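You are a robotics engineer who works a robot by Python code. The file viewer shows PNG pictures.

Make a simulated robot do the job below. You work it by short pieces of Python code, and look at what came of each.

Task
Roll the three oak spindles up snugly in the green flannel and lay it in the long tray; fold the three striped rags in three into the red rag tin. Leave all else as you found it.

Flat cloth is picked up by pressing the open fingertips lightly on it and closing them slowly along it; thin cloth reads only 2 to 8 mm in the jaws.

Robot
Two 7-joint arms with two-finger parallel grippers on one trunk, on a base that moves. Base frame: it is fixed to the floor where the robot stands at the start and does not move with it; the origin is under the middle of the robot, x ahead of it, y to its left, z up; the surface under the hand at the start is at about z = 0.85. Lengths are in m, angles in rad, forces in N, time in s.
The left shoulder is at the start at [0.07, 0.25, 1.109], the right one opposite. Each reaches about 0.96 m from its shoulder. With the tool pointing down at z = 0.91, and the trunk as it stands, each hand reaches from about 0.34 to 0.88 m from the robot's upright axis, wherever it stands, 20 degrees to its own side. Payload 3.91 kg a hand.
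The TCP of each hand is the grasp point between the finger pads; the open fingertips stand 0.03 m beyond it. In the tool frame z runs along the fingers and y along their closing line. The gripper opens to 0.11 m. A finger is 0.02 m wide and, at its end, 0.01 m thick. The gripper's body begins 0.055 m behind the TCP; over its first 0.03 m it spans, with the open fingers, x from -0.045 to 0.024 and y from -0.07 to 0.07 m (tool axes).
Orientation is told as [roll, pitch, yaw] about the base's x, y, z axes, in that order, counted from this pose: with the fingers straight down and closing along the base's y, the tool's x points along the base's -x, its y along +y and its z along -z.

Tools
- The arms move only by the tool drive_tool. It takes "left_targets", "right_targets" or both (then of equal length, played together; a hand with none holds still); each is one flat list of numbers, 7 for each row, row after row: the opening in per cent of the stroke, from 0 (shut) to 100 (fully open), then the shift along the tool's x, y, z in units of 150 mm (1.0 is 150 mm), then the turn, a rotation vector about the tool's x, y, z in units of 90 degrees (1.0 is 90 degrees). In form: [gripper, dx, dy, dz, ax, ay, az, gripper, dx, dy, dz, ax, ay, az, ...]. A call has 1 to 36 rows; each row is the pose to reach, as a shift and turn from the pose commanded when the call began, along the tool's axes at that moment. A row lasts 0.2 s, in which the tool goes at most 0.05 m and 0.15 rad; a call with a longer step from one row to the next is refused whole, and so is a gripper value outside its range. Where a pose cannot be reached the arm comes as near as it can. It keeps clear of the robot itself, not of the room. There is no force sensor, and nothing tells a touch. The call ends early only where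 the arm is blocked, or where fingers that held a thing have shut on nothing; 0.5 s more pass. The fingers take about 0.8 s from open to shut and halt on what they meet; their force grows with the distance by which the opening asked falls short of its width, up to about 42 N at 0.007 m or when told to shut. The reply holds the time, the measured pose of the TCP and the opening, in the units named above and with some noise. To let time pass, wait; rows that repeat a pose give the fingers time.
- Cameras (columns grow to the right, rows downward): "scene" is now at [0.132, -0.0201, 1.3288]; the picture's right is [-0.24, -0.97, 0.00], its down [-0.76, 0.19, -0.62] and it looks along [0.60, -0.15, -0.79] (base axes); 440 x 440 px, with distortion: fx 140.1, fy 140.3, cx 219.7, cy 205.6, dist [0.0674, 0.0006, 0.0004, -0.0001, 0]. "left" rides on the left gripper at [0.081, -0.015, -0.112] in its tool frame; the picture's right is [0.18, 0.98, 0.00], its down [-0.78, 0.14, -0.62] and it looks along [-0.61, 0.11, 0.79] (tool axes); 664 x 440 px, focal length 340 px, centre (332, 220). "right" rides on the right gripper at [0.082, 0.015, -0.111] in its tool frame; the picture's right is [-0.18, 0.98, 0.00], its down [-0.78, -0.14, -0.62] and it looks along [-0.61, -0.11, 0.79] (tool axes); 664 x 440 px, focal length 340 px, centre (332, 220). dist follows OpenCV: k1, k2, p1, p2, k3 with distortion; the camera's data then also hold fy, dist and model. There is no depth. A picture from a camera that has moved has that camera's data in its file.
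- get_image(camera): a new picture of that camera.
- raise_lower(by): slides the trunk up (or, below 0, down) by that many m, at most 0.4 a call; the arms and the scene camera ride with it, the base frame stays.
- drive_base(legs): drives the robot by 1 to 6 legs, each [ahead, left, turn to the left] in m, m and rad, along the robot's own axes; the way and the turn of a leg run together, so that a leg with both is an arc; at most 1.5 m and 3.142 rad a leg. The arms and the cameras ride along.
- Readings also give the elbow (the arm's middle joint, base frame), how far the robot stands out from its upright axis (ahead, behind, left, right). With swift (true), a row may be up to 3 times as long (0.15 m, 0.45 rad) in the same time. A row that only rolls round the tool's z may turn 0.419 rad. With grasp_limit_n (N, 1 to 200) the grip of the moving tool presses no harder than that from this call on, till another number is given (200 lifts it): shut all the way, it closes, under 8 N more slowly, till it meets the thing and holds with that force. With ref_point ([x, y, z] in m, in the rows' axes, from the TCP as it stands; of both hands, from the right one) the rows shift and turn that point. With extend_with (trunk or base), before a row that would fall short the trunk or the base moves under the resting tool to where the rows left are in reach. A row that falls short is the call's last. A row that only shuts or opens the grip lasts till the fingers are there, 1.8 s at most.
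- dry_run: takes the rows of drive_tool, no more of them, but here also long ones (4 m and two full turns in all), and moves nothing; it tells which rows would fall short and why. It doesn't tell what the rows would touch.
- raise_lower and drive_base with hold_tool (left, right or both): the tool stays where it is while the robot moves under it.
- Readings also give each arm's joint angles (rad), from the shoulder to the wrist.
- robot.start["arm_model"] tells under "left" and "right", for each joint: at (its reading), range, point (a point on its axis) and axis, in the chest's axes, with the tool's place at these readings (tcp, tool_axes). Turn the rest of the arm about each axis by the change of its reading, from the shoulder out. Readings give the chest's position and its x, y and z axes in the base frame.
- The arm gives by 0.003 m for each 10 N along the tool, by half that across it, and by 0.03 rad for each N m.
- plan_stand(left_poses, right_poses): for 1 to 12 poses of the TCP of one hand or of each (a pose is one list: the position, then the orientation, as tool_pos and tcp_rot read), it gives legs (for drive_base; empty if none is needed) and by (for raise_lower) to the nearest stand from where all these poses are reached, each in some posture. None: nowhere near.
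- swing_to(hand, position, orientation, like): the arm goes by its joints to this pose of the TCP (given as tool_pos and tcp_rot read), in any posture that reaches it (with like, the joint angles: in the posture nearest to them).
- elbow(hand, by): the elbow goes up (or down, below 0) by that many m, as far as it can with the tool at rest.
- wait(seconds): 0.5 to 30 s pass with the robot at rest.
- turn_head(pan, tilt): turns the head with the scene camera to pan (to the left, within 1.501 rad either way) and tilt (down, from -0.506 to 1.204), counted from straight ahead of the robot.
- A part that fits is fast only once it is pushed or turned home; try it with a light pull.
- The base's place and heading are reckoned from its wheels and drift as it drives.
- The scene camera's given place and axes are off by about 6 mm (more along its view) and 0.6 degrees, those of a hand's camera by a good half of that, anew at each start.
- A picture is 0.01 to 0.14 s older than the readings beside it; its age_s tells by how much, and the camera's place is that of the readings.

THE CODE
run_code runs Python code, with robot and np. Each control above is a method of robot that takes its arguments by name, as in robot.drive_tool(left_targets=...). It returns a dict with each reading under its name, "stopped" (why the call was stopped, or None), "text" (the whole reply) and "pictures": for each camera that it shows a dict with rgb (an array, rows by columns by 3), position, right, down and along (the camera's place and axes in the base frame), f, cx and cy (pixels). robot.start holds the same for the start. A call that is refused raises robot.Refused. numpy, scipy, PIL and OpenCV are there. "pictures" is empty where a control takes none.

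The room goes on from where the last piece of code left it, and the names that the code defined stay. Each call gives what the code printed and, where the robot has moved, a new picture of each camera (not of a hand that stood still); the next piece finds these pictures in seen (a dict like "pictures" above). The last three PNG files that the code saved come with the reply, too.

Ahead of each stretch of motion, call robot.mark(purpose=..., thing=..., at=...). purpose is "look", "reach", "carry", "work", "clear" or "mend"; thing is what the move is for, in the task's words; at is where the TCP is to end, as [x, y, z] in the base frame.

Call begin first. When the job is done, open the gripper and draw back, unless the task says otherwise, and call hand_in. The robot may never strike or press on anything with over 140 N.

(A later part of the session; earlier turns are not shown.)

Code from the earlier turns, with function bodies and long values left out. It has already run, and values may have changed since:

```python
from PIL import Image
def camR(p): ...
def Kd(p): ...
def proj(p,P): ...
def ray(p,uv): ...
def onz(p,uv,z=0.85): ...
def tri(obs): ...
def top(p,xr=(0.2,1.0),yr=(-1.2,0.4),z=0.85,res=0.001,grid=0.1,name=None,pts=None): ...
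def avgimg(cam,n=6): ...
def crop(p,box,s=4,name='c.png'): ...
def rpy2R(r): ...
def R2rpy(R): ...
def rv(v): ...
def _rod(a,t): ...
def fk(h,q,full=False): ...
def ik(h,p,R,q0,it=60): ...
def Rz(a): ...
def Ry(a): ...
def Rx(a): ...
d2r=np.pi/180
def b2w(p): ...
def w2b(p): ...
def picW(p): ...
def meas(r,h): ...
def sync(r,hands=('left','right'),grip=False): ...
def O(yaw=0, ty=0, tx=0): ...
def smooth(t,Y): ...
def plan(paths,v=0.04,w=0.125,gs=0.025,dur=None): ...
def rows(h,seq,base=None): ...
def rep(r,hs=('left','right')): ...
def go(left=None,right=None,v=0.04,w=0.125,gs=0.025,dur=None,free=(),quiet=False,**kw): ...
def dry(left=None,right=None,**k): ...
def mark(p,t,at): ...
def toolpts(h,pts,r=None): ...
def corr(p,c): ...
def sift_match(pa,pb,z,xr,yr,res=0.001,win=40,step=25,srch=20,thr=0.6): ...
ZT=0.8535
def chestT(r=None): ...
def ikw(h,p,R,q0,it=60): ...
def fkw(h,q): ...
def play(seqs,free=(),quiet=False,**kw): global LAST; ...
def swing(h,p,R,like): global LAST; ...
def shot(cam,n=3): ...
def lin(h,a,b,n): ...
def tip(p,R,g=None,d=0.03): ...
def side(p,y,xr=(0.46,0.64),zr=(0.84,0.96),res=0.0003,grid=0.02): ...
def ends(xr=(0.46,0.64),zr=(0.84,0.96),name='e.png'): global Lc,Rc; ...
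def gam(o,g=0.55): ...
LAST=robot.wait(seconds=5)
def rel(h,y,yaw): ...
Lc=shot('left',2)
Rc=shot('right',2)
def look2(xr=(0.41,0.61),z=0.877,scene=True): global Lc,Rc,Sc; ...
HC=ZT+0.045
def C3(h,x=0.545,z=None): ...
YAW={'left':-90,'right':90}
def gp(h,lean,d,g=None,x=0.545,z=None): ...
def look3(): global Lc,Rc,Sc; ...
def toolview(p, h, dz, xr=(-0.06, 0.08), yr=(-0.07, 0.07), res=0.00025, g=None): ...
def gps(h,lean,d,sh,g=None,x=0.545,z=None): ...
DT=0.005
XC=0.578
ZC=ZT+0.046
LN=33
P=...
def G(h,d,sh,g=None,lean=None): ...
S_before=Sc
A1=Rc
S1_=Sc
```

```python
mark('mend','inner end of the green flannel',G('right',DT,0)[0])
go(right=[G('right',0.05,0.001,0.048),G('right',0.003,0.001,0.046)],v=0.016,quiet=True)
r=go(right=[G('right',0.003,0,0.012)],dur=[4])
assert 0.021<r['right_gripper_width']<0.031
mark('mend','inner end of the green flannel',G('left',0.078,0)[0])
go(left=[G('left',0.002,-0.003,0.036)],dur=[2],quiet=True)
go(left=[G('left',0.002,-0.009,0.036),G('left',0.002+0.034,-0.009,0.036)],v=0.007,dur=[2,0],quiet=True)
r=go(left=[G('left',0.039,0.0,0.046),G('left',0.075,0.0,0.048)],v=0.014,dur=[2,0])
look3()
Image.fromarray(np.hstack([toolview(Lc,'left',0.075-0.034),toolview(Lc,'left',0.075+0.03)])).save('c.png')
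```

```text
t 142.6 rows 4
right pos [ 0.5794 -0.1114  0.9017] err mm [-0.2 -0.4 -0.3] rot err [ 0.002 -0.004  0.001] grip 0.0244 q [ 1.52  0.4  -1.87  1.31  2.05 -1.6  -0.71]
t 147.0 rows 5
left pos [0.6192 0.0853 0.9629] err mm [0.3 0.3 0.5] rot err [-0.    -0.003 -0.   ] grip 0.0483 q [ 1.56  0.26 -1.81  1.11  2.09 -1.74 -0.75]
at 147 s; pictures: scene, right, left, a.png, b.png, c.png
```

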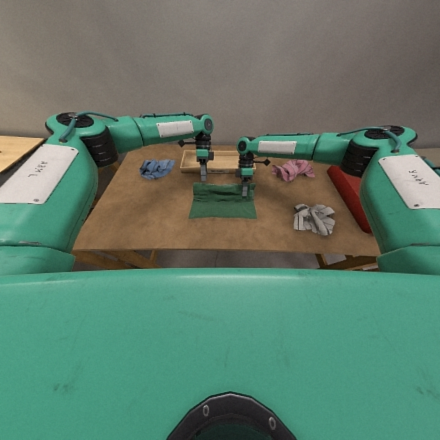

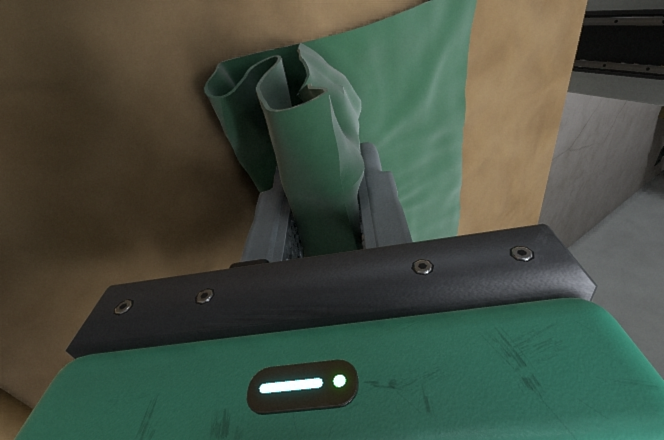

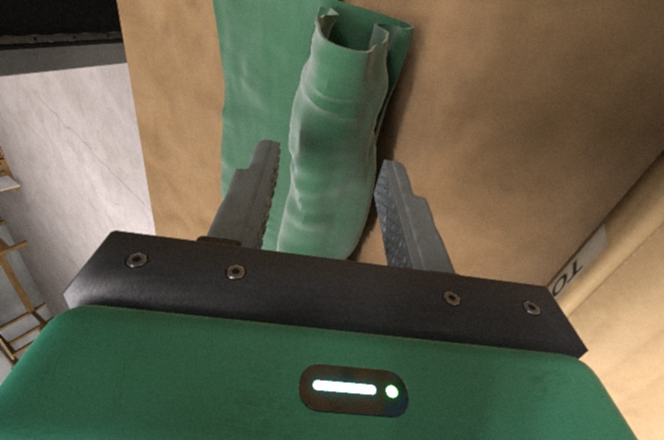

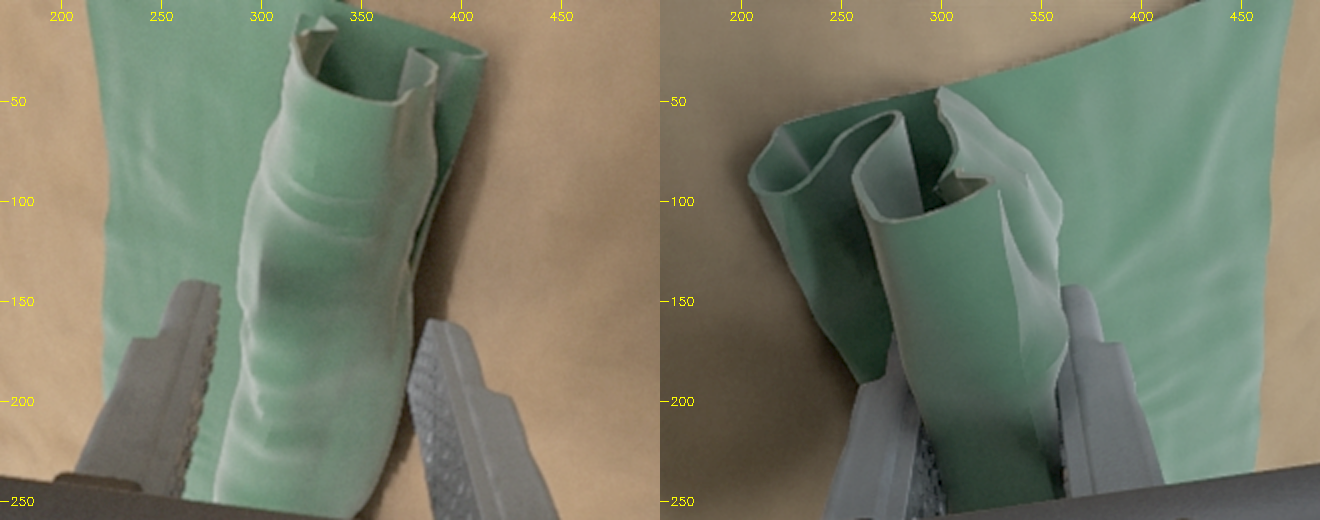

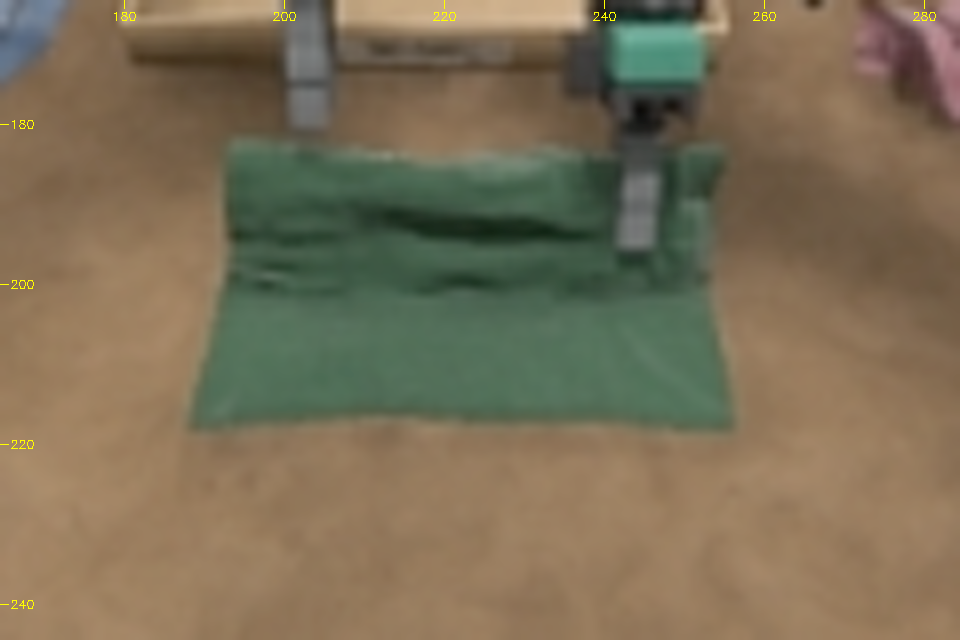

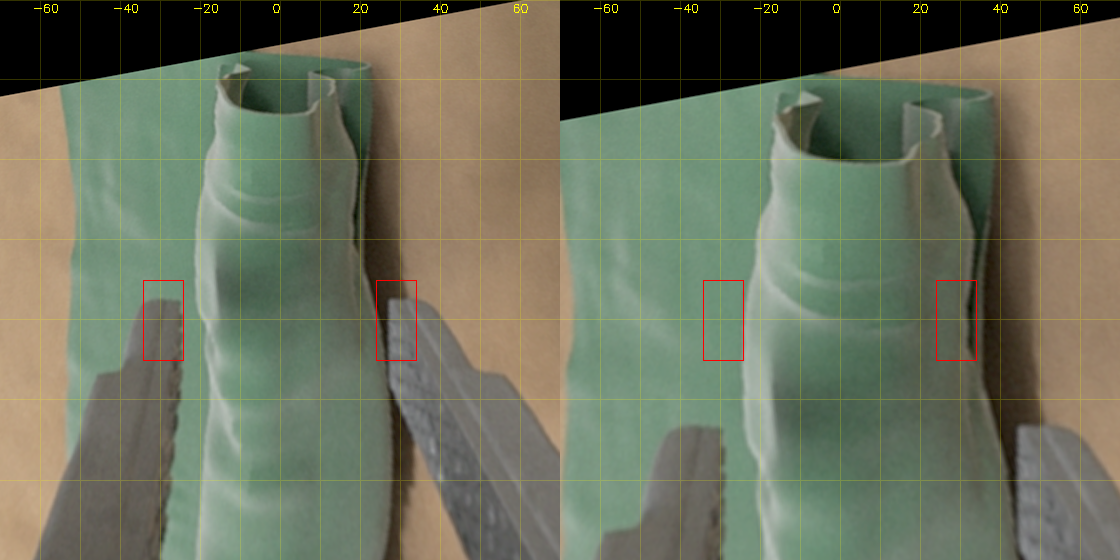

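```python
Sc=shot('scene',10)
def enh(o,lo=1,hi=99):
    g=o[...,1].astype(float);m=(o[...,1]>o[...,0]);a,b=np.percentile(g[m],[lo,hi]);return np.clip((o.astype(float)-a*0.8)/(b-a*0.8)*230,0,255).astype(np.uint8)
Image.fromarray(np.vstack([enh(top(s,xr=(0.42,0.68),yr=(-0.2,0.18),z=0.858,res=0.0005,grid=0.05)) for s in (S_before,Sc)])).save('b.png')
Image.fromarray(gam(np.hstack([crop(Lc,(260,0,440,180),4,None),crop(Rc,(190,20,370,200),4,None)]),0.65)).save('a.png')
```

```text
at 147 s; pictures: b.png, a.png
```

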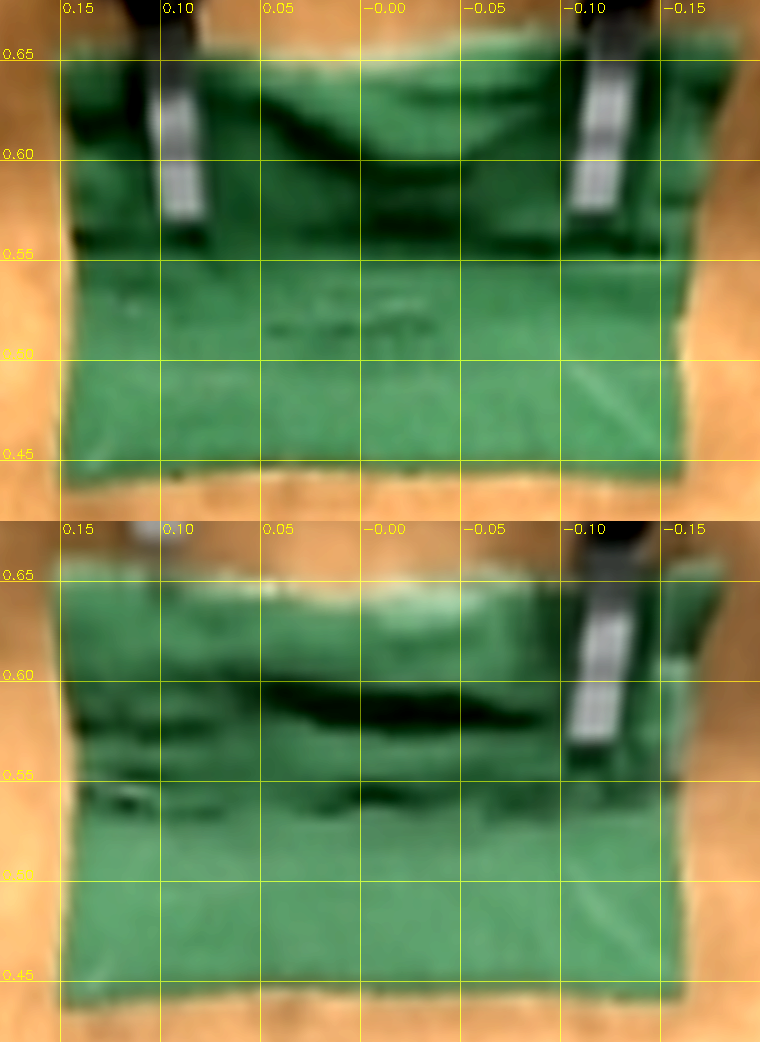

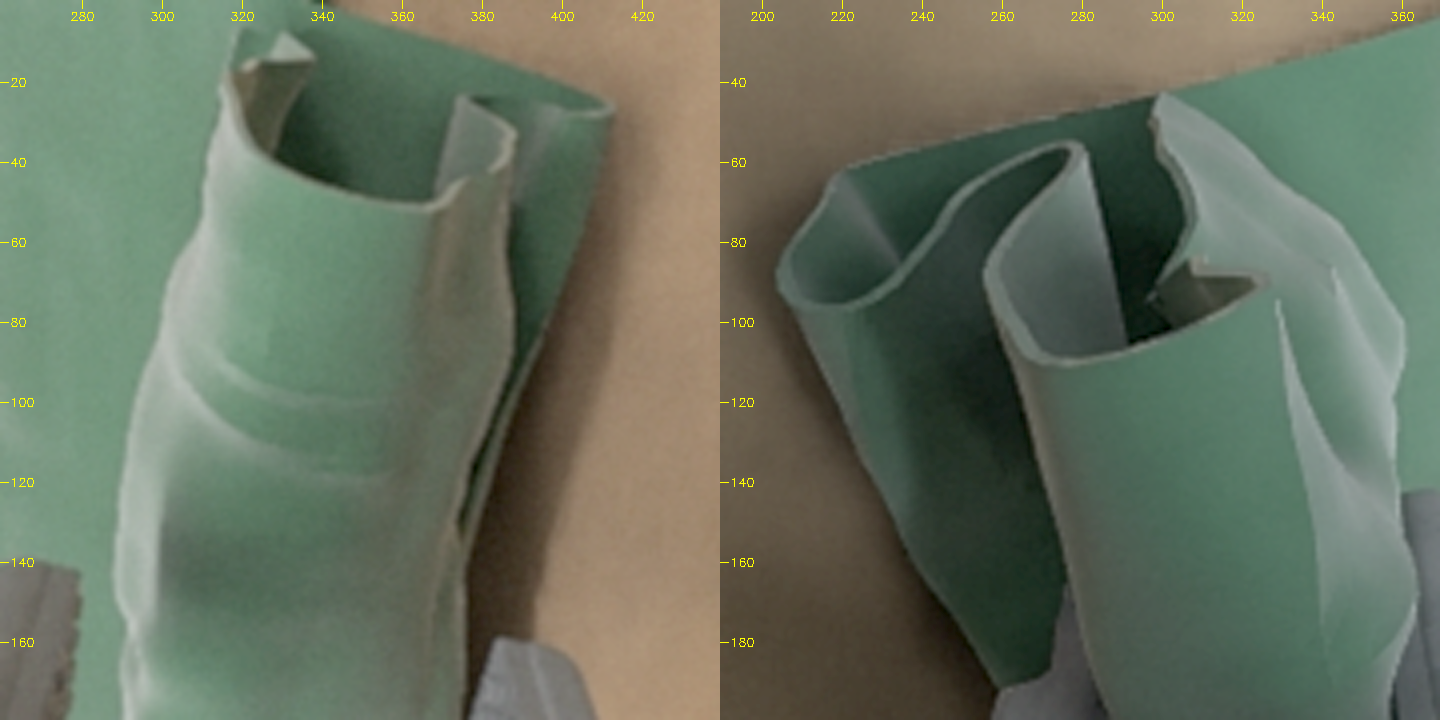

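```python
mark('mend','inner end of the green flannel',G('left',0.002,0)[0])
go(left=[G('left',0.055,0.005,0.046),G('left',0.002,0.006,0.044)],v=0.014,quiet=True)
r=go(left=[G('left',0.002,0,0.012)],dur=[4])
look3()
Image.fromarray(enh(top(Sc,xr=(0.42,0.68),yr=(-0.2,0.18),z=0.858,res=0.0005,grid=0.05))).save('b.png')
```

```text
t 149.9 rows 4
left pos [0.5792 0.0852 0.9022] err mm [0.1 0.2 1. ] rot err [-0.001  0.002 -0.005] grip 0.0244 q [ 1.5   0.3  -1.84  1.24  2.05 -1.63 -0.7 ]
at 150 s; pictures: scene, left, a.png, b.png
```

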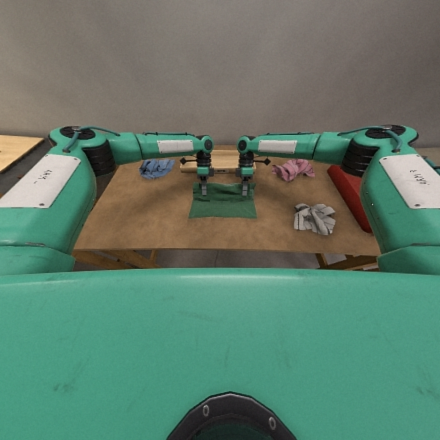

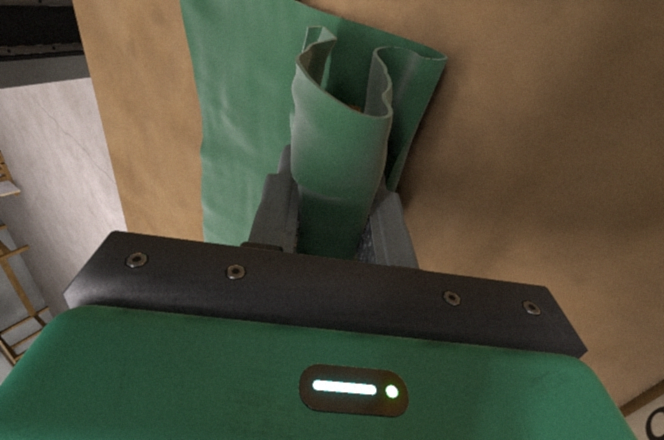

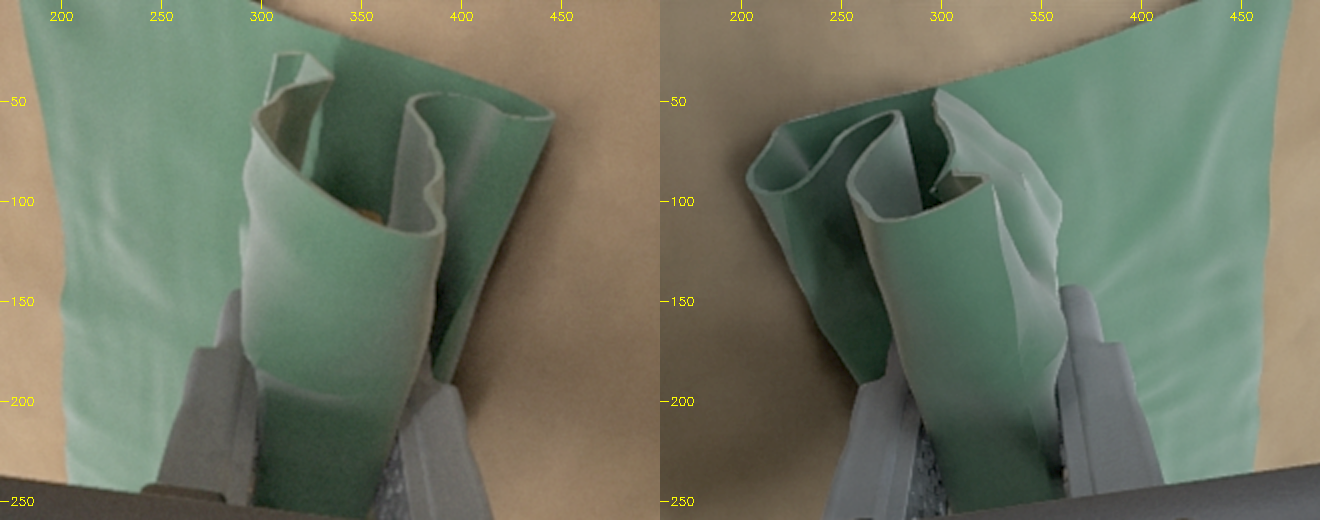

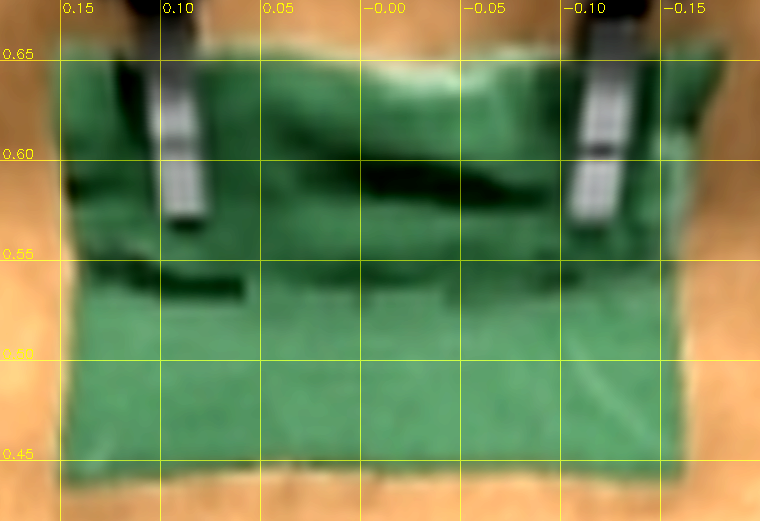

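```python
DD={'left':0.002,'right':0.003}
P={h:[gp(h,0,DD[h],None,0.606,ZT+0.044),gp(h,-25,DD[h],None,0.599,ZT+0.041),gp(h,-50,DD[h],None,0.585,ZT+0.0365)] for h in YAW}
mark('work','roll the spindles up in the green flannel',P['left'][-1][0])
r=go(left=P['left'],right=P['right'],v=0.012,w=0.11)
look3()
a=top(Lc,xr=(0.45,0.65),yr=(-0.02,0.18),z=0.858,res=0.0003,grid=0.02);b=top(Rc,xr=(0.45,0.65),yr=(-0.21,-0.01),z=0.858,res=0.0003,grid=0.02)
Image.fromarray(gam(np.hstack([a,b]),0.6)).save('t0.png')
```

```text
t 153.2 rows 14
left pos [0.5833 0.086  0.8937] err mm [-0.1  1.   2.4] rot err [-0.    -0.008 -0.002] grip 0.0242 q [ 1.57  0.44 -2.12  2.02  0.38 -1.31  0.43]
right pos [ 0.5819 -0.1111  0.8914] err mm [-0.8 -0.1 -0.5] rot err [-0.    -0.001 -0.002] grip 0.0241 q [ 1.55  0.55 -2.12  2.07  0.35 -1.31  0.4 ]
at 153 s; pictures: scene, right, left, a.png, b.png, t0.png
```

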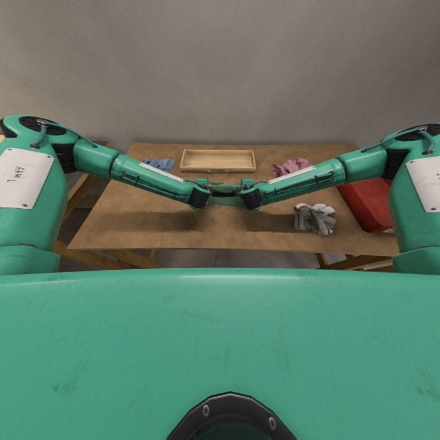

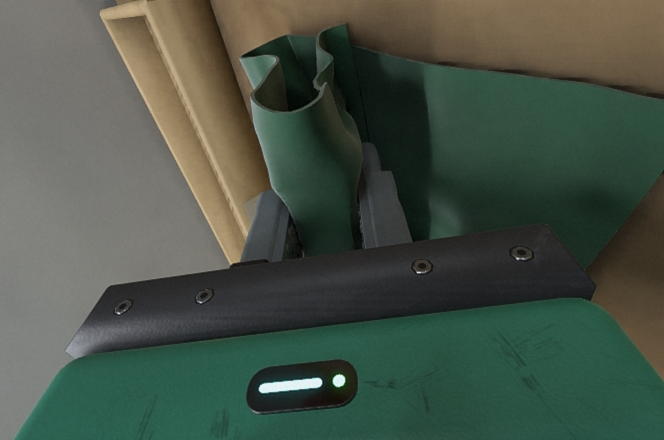

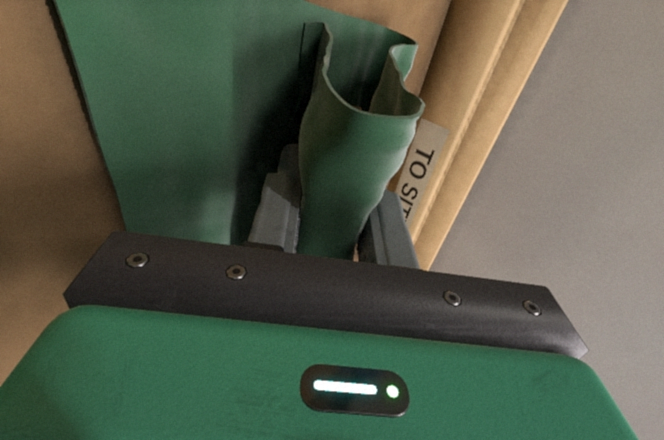

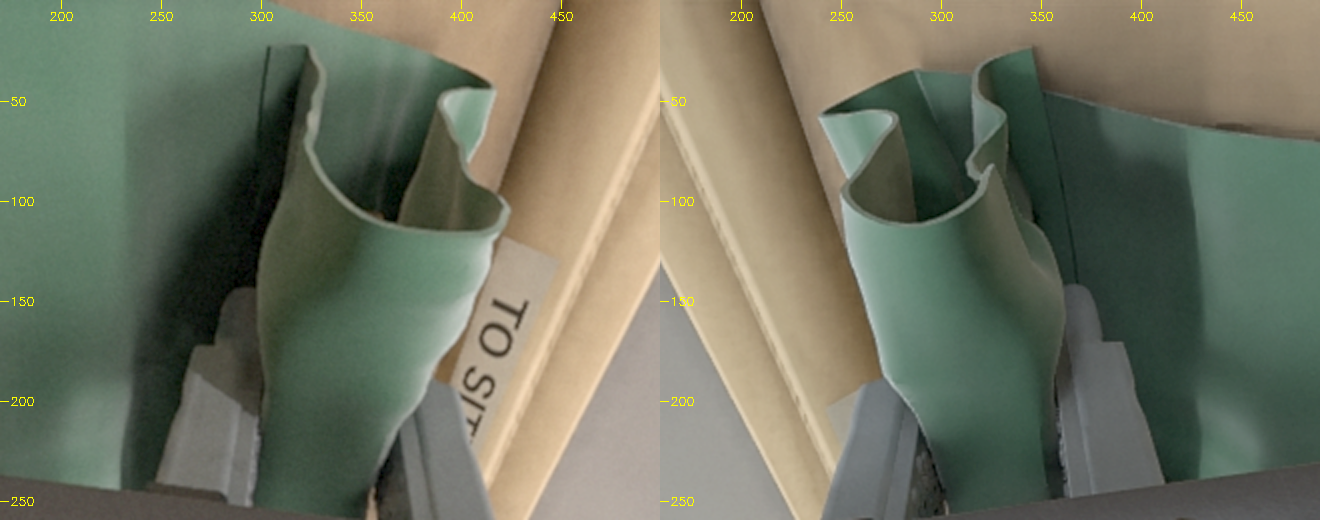

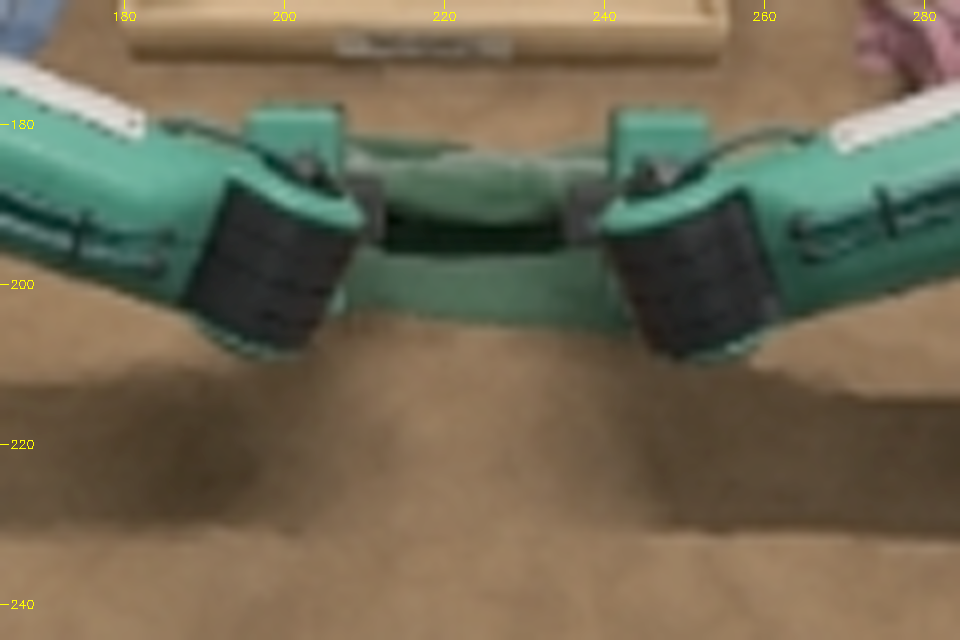

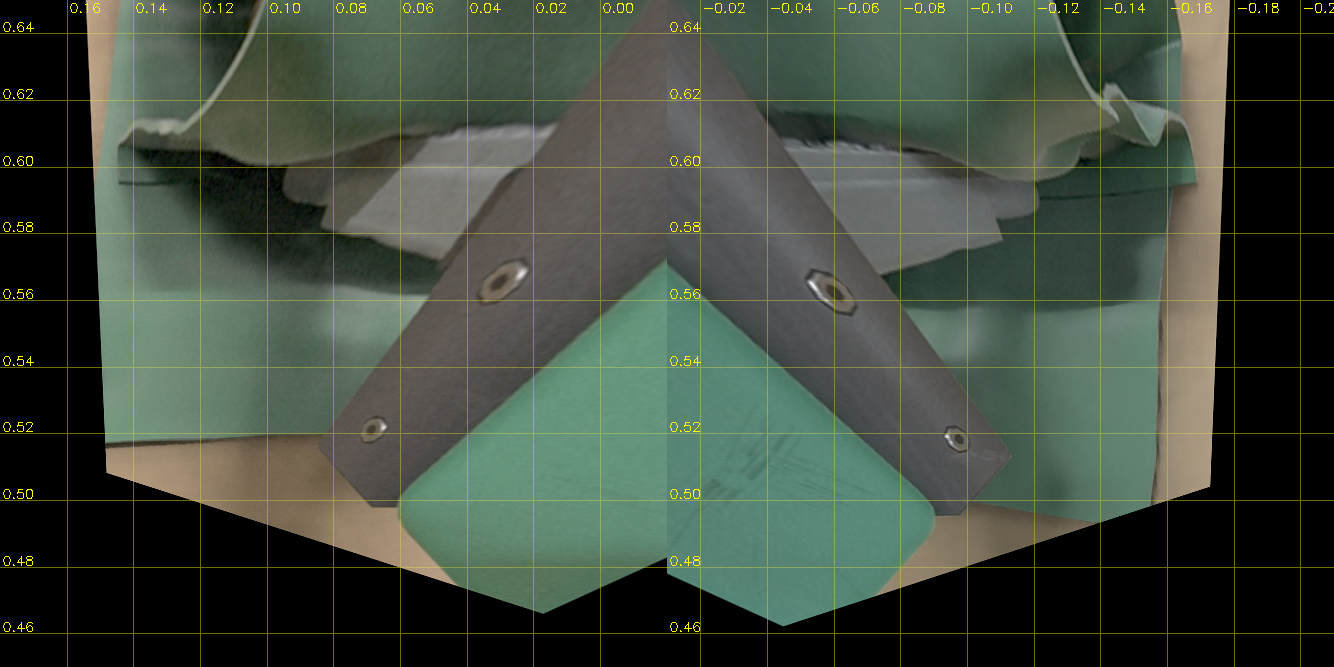

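```python
OFF={'left':0.001,'right':0.0}
def gq(h,x,hh,lean,d=None,g=None): return gp(h,lean,DD[h] if d is None else d,g,x,ZT+hh+OFF[h])
W=[(0.58,0.08,-42),(0.53,0.17,-22),(0.44,0.205,-6),(0.418,0.205,-4)]
P={h:[gq(h,*w_) for w_ in W] for h in YAW}
W2=[(0.44,0.178,-8),(0.495,0.118,-22),(0.55,0.065,-40),(0.568,0.047,-48)]
P2={h:[gq(h,*w_) for w_ in W2] for h in YAW}
dry(left=P['left']+P2['left'],right=P['right']+P2['right'])
mark('mend','tail of the green flannel',P2['left'][-1][0])
r=go(left=P['left'],right=P['right'],v=0.028,quiet=True)
Sh=shot('scene',2)
r=go(left=P2['left'],right=P2['right'],v=0.022)
look3()
a=top(Lc,xr=(0.42,0.65),yr=(-0.02,0.18),z=0.858,res=0.0003,grid=0.02);b=top(Rc,xr=(0.42,0.65),yr=(-0.21,-0.01),z=0.858,res=0.0003,grid=0.02)
Image.fromarray(gam(np.hstack([a,b]),0.6)).save('t0.png')
```

```text
14 rows; every row is in reach
t 158.3 rows 10
left pos [0.567  0.0854 0.9035] err mm [0.5 0.4 0.7] rot err [-0.003 -0.007  0.003] grip 0.0242 q [ 1.59  0.44 -2.13  2.06  0.43 -1.32  0.44]
right pos [ 0.5659 -0.1115  0.9026] err mm [ 0.2 -0.5  0.1] rot err [-0.003 -0.     0.001] grip 0.0242 q [ 1.59  0.55 -2.14  2.11  0.39 -1.32  0.42]
at 158 s; pictures: scene, right, left, a.png, b.png, t0.png
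```

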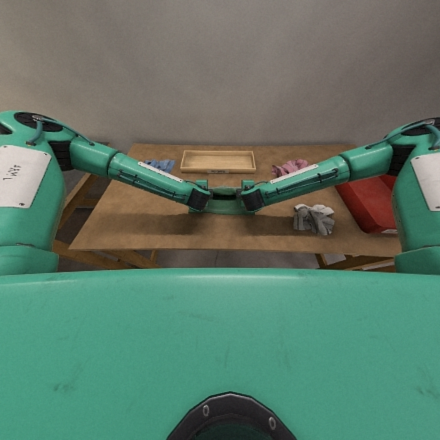

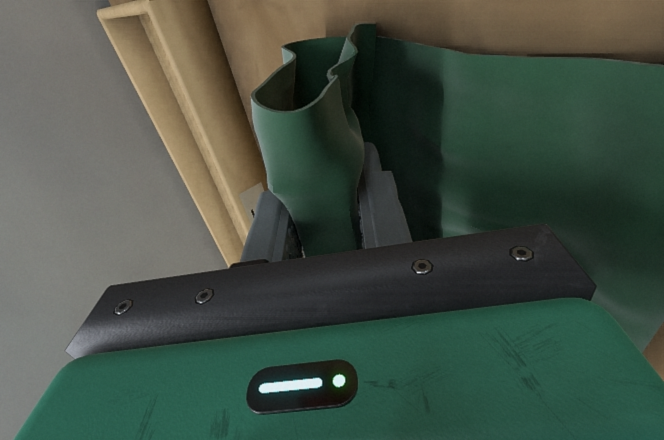

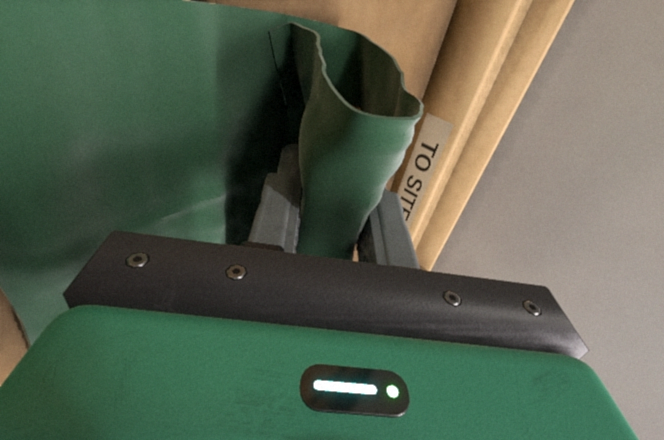

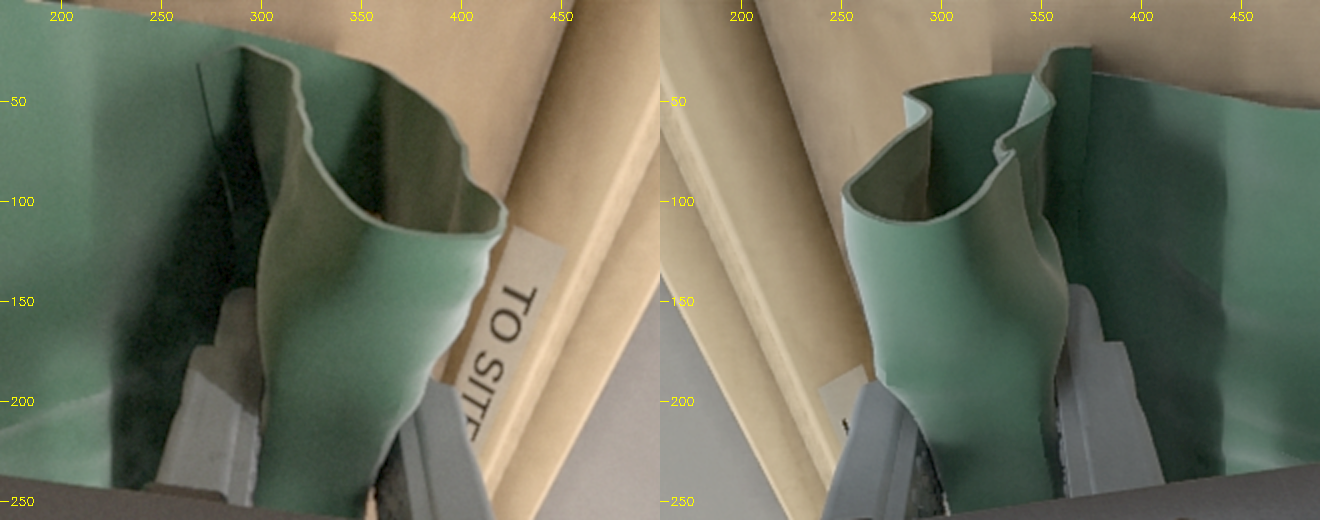

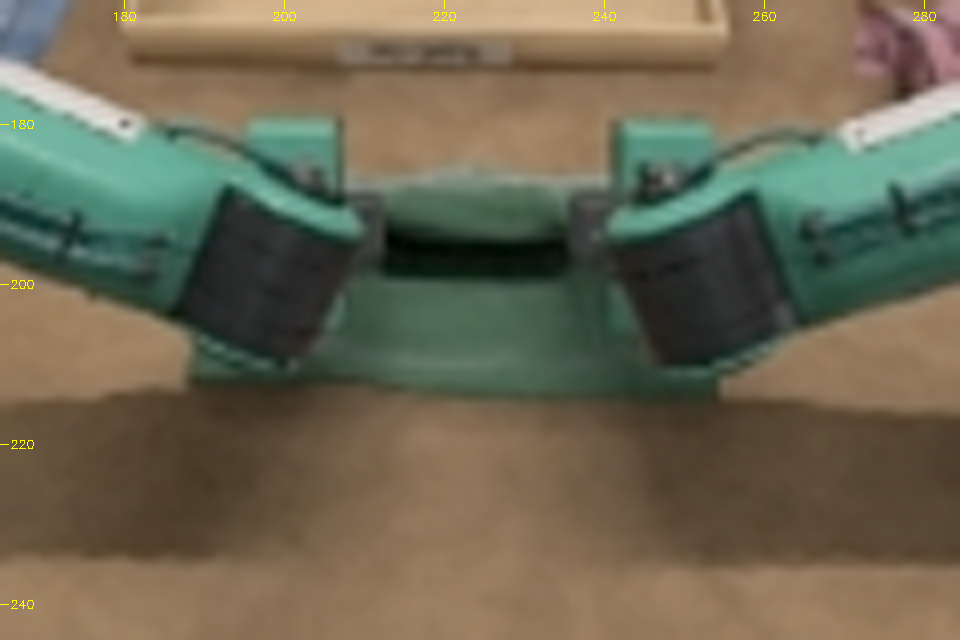

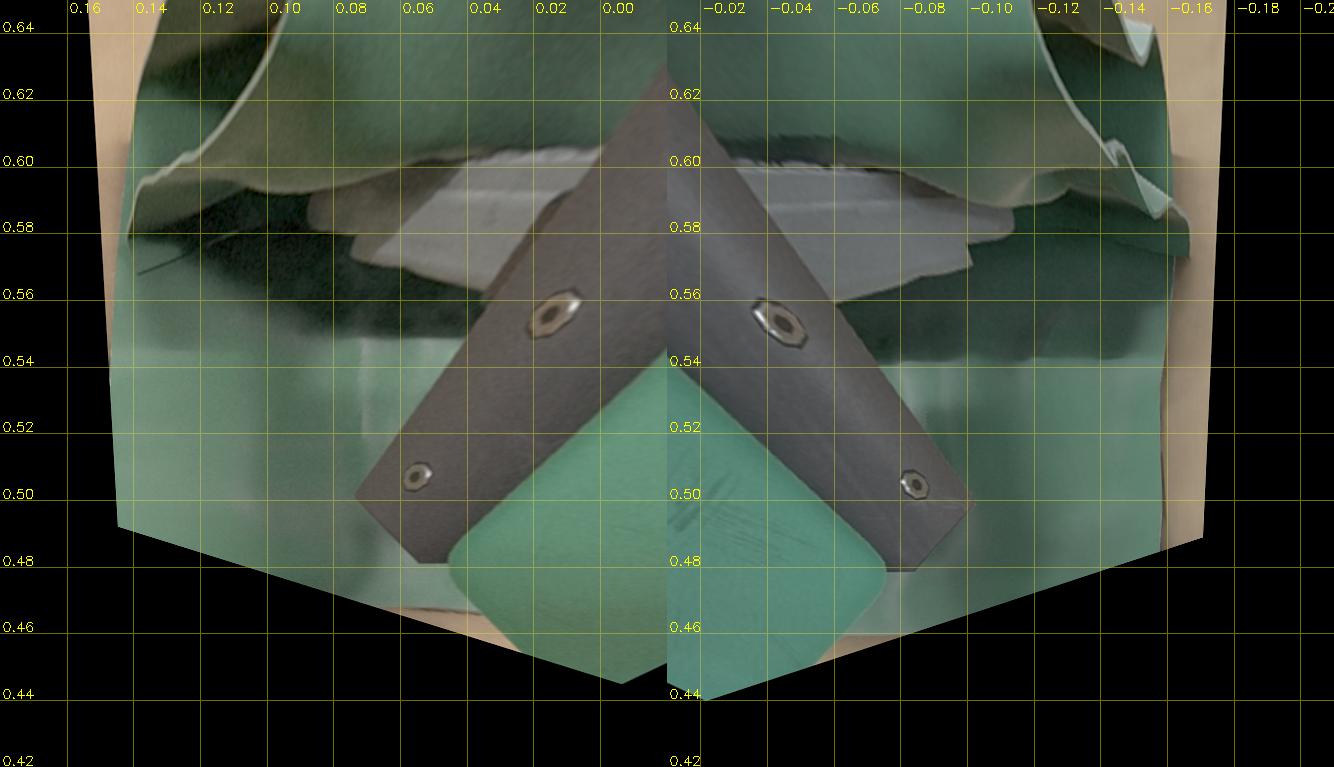

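```python
Image.fromarray(gam(crop(Sh,(150,140,300,260),7,None),0.7)).save('a.png')
Sc=shot('scene',8);Image.fromarray(enh(top(Sc,xr=(0.42,0.68),yr=(-0.2,0.18),z=0.858,res=0.0005,grid=0.05))).save('b.png')
print(Sh['position'])
```

```text
[0.1297 0.001  1.4232]
at 158 s; pictures: a.png, b.png
```

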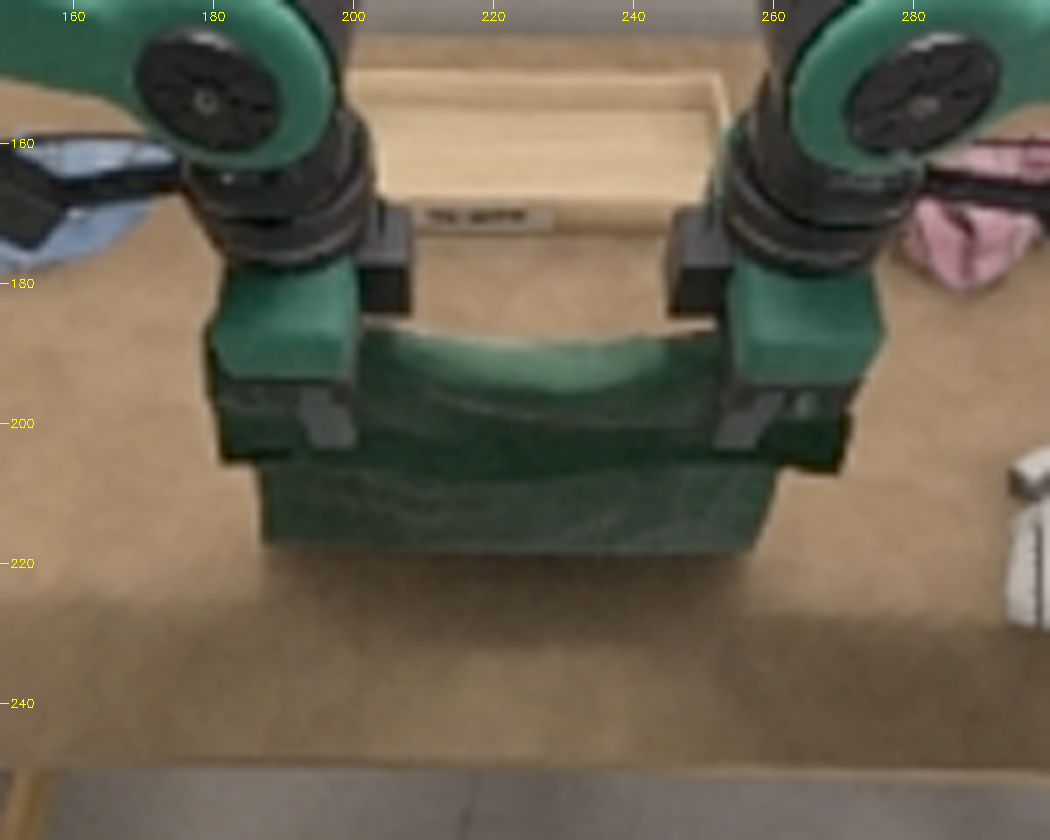

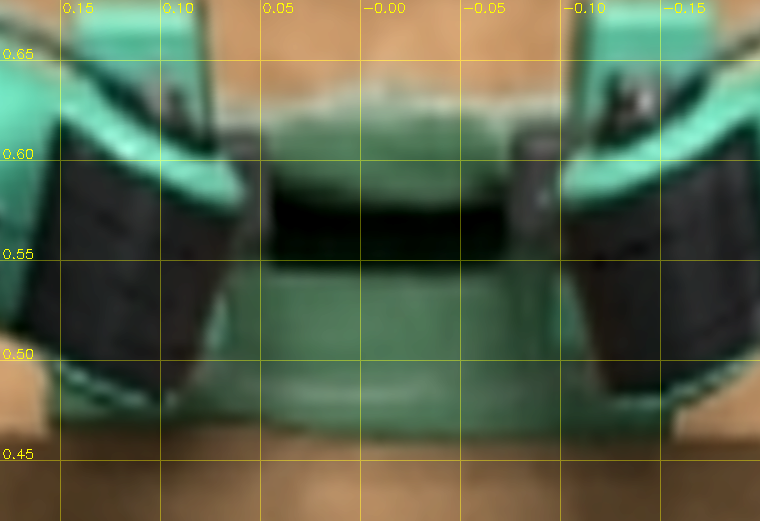

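```python
def onx(p,uv,x):
    v=ray(p,uv);t=(x-p['position'][0])/v[:,0];return p['position']+v*t[:,None]
def ony(p,uv,y):
    v=ray(p,uv);t=(y-p['position'][1])/v[:,1];return p['position']+v*t[:,None]
print('C z',ZT+0.205)
Rl=O(-90,-4);C=np.array([0.418,0.085,ZT+0.206])
print('pred tips',proj(Sh,[C+0.028*Rl[:,2]+[-0.02,0,0],C+[0,-0.196,0]+0.027*Rl[:,2]+[-0.02,0,0]]))
print('tail',onx(Sh,[(188,217.3),(222,218.5),(256,218.3)],0.433))
print('flap',onx(Sh,[(182,205.7),(222,208),(269,207)],0.407))
print('hood',onx(Sh,[(203,186.3),(228,188.5),(250,186.7)],0.424))
```

```text
C z 1.0585
pred tips [[196.1942 202.8538]
 [254.1809 203.4355]]
tail [[ 0.433   0.1479  0.869 ]
 [ 0.433  -0.0047  0.8616]
 [ 0.433  -0.1563  0.8684]]
flap [[ 0.407   0.1406  1.0022]
 [ 0.407  -0.0031  0.9903]
 [ 0.407  -0.1705  1.0011]]
hood [[ 0.424   0.0581  1.0888]
 [ 0.424  -0.021   1.0797]
 [ 0.424  -0.0892  1.0893]]
at 158 s; pictures: none, as the robot has not moved
```

```python
P={'left':[gq('left',0.571,0.0385,-50)],'right':[gq('right',0.571,0.0375,-50)]}
mark('work','roll the spindles up in the green flannel',P['left'][-1][0])
r=go(left=P['left'],right=P['right'],v=0.006)
XC=0.571;ZC=ZT+0.0375
def nvec(lean): return Ry(lean*d2r)@np.array([-1.,0,0])
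XR,ZR=XC+0.004,ZC-0.0035   # true centre of the row
def H(h,lean,d,sh=0,g=None): return gps(h,lean,d,sh,g,XR,ZR+OFF[h])
Pr=[gps('right',-50,0.003,-0.004,0.036,XC,ZC)]
mark('work','regrip the flannel roll',H('right',40,0.062)[0])
go(right=Pr,dur=[2],quiet=True)
Pr=[gps('right',-50,0.04,-0.002,0.040,XC,ZC),gps('right',-48,0.08,0,0.045,XC,ZC),H('right',-3,0.092,0,0.075),H('right',40,0.064,0,0.088)]
r=go(right=Pr,v=[0.014,0.02,0.025,0.025])
look3()
Image.fromarray(np.hstack([toolview(Rc,'right',0.064-0.013),toolview(Rc,'right',0.064+0.01)])).save('c.png')
```

```text
t 159.3 rows 2
left pos [0.5692 0.0858 0.8947] err mm [-0.3  0.8  0.4] rot err [ 0.    -0.003  0.001] grip 0.0242 q [ 1.57  0.43 -2.14  2.05  0.37 -1.34  0.46]
right pos [ 0.5679 -0.111   0.8924] err mm [-0.8  0.  -0.5] rot err [ 0.002 -0.003  0.001] grip 0.0242 q [ 1.56  0.54 -2.15  2.1   0.32 -1.33  0.44]
t 164.3 rows 19
right pos [ 0.6158 -0.1107  0.9365] err mm [-0.3  0.3 -0. ] rot err [ 0.005 -0.004  0.003] grip 0.0874 q [ 1.53  0.3  -1.86  1.07  2.16 -1.8  -0.82]
at 164 s; pictures: scene, right, left, a.png, b.png, c.png
```

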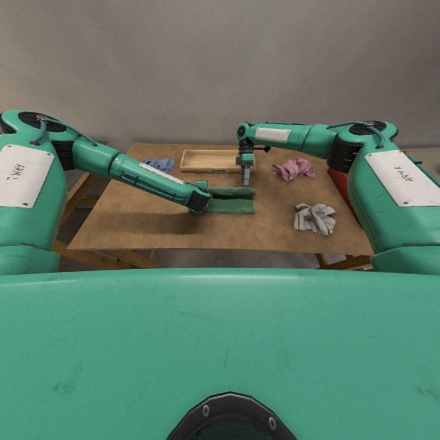

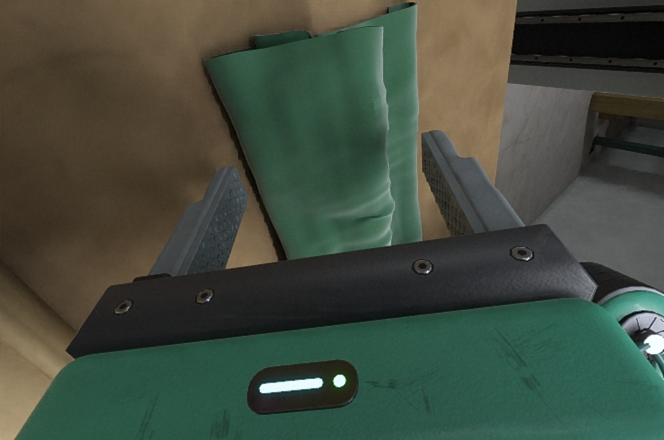

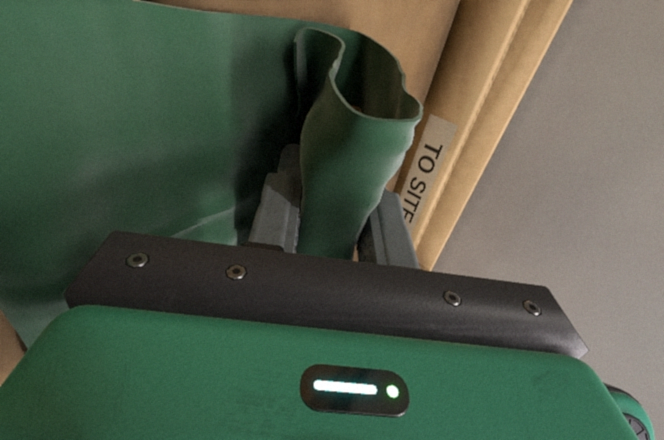

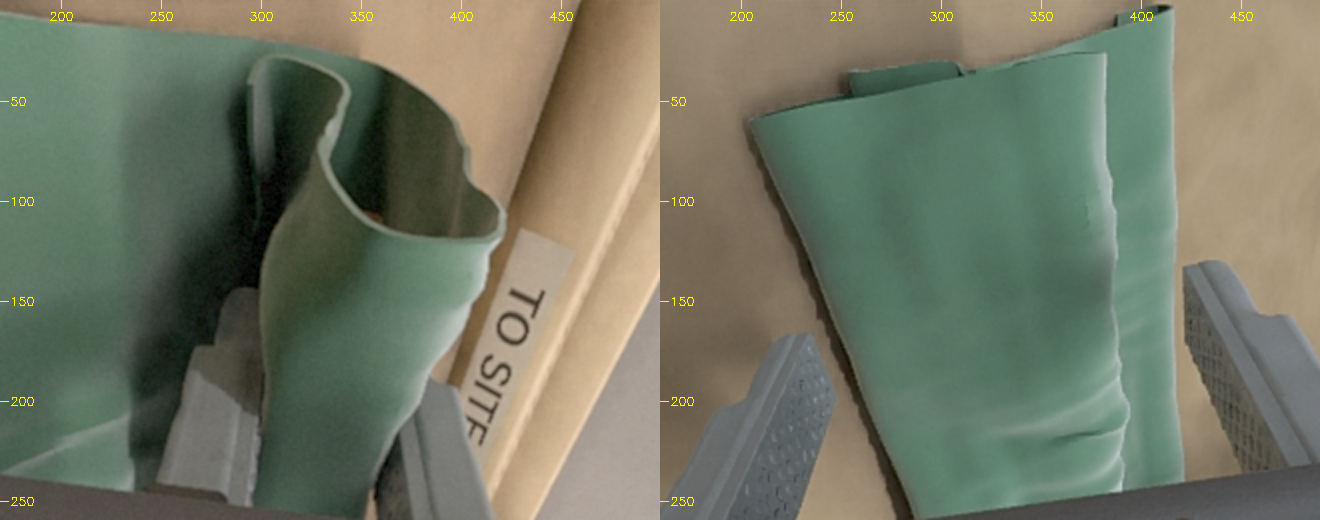

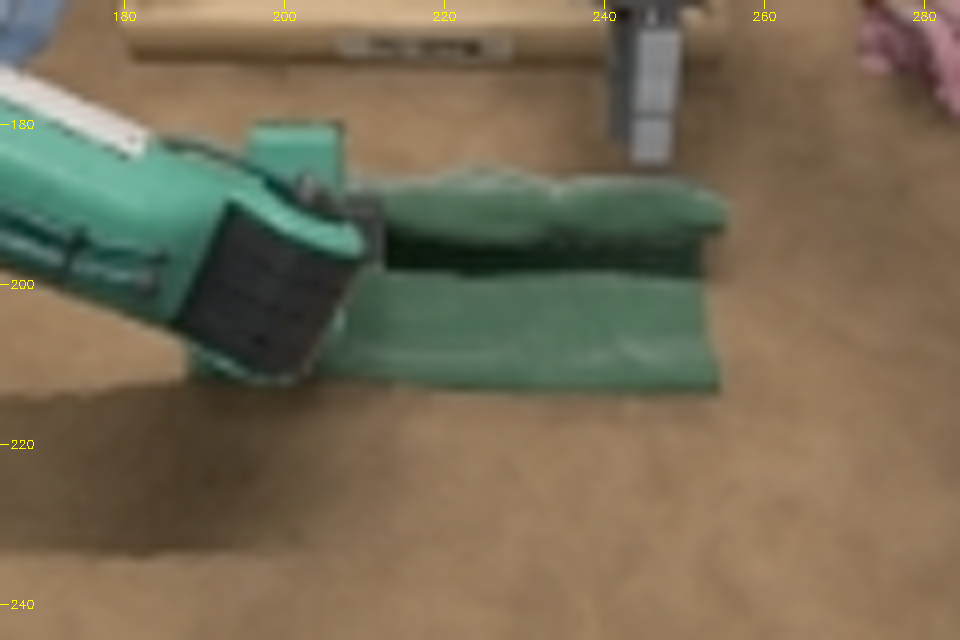

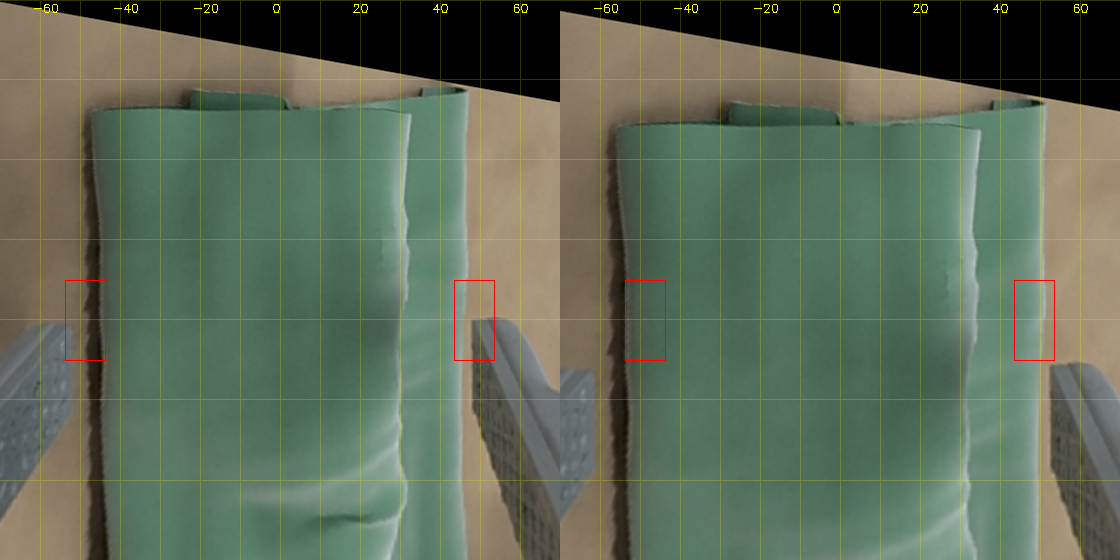

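```python
mark('work','regrip the flannel roll',H('right',40,0.028)[0])
go(right=[H('right',40,0.034,-0.002,0.082)],v=0.012)
r=go(right=[H('right',40,0.029,-0.003,0.074),H('right',40,0.028,-0.003,0.06)],dur=[2,3],grasp_limit_n=30)
look3()
```

```text
t 165.5 rows 3
right pos [ 0.5985 -0.1108  0.9123] err mm [0.1 0.2 0. ] rot err [ 0.003 -0.004  0.003] grip 0.0813 q [ 1.51  0.32 -1.88  1.13  2.15 -1.74 -0.8 ]
t 167.2 rows 5
right pos [ 0.5958 -0.1111  0.9073] err mm [ 0.5 -0.1  0.3] rot err [-0.    -0.003 -0.002] grip 0.068 q [ 1.5   0.33 -1.89  1.14  2.15 -1.73 -0.79]
at 167 s; pictures: scene, right, a.png, b.png
```

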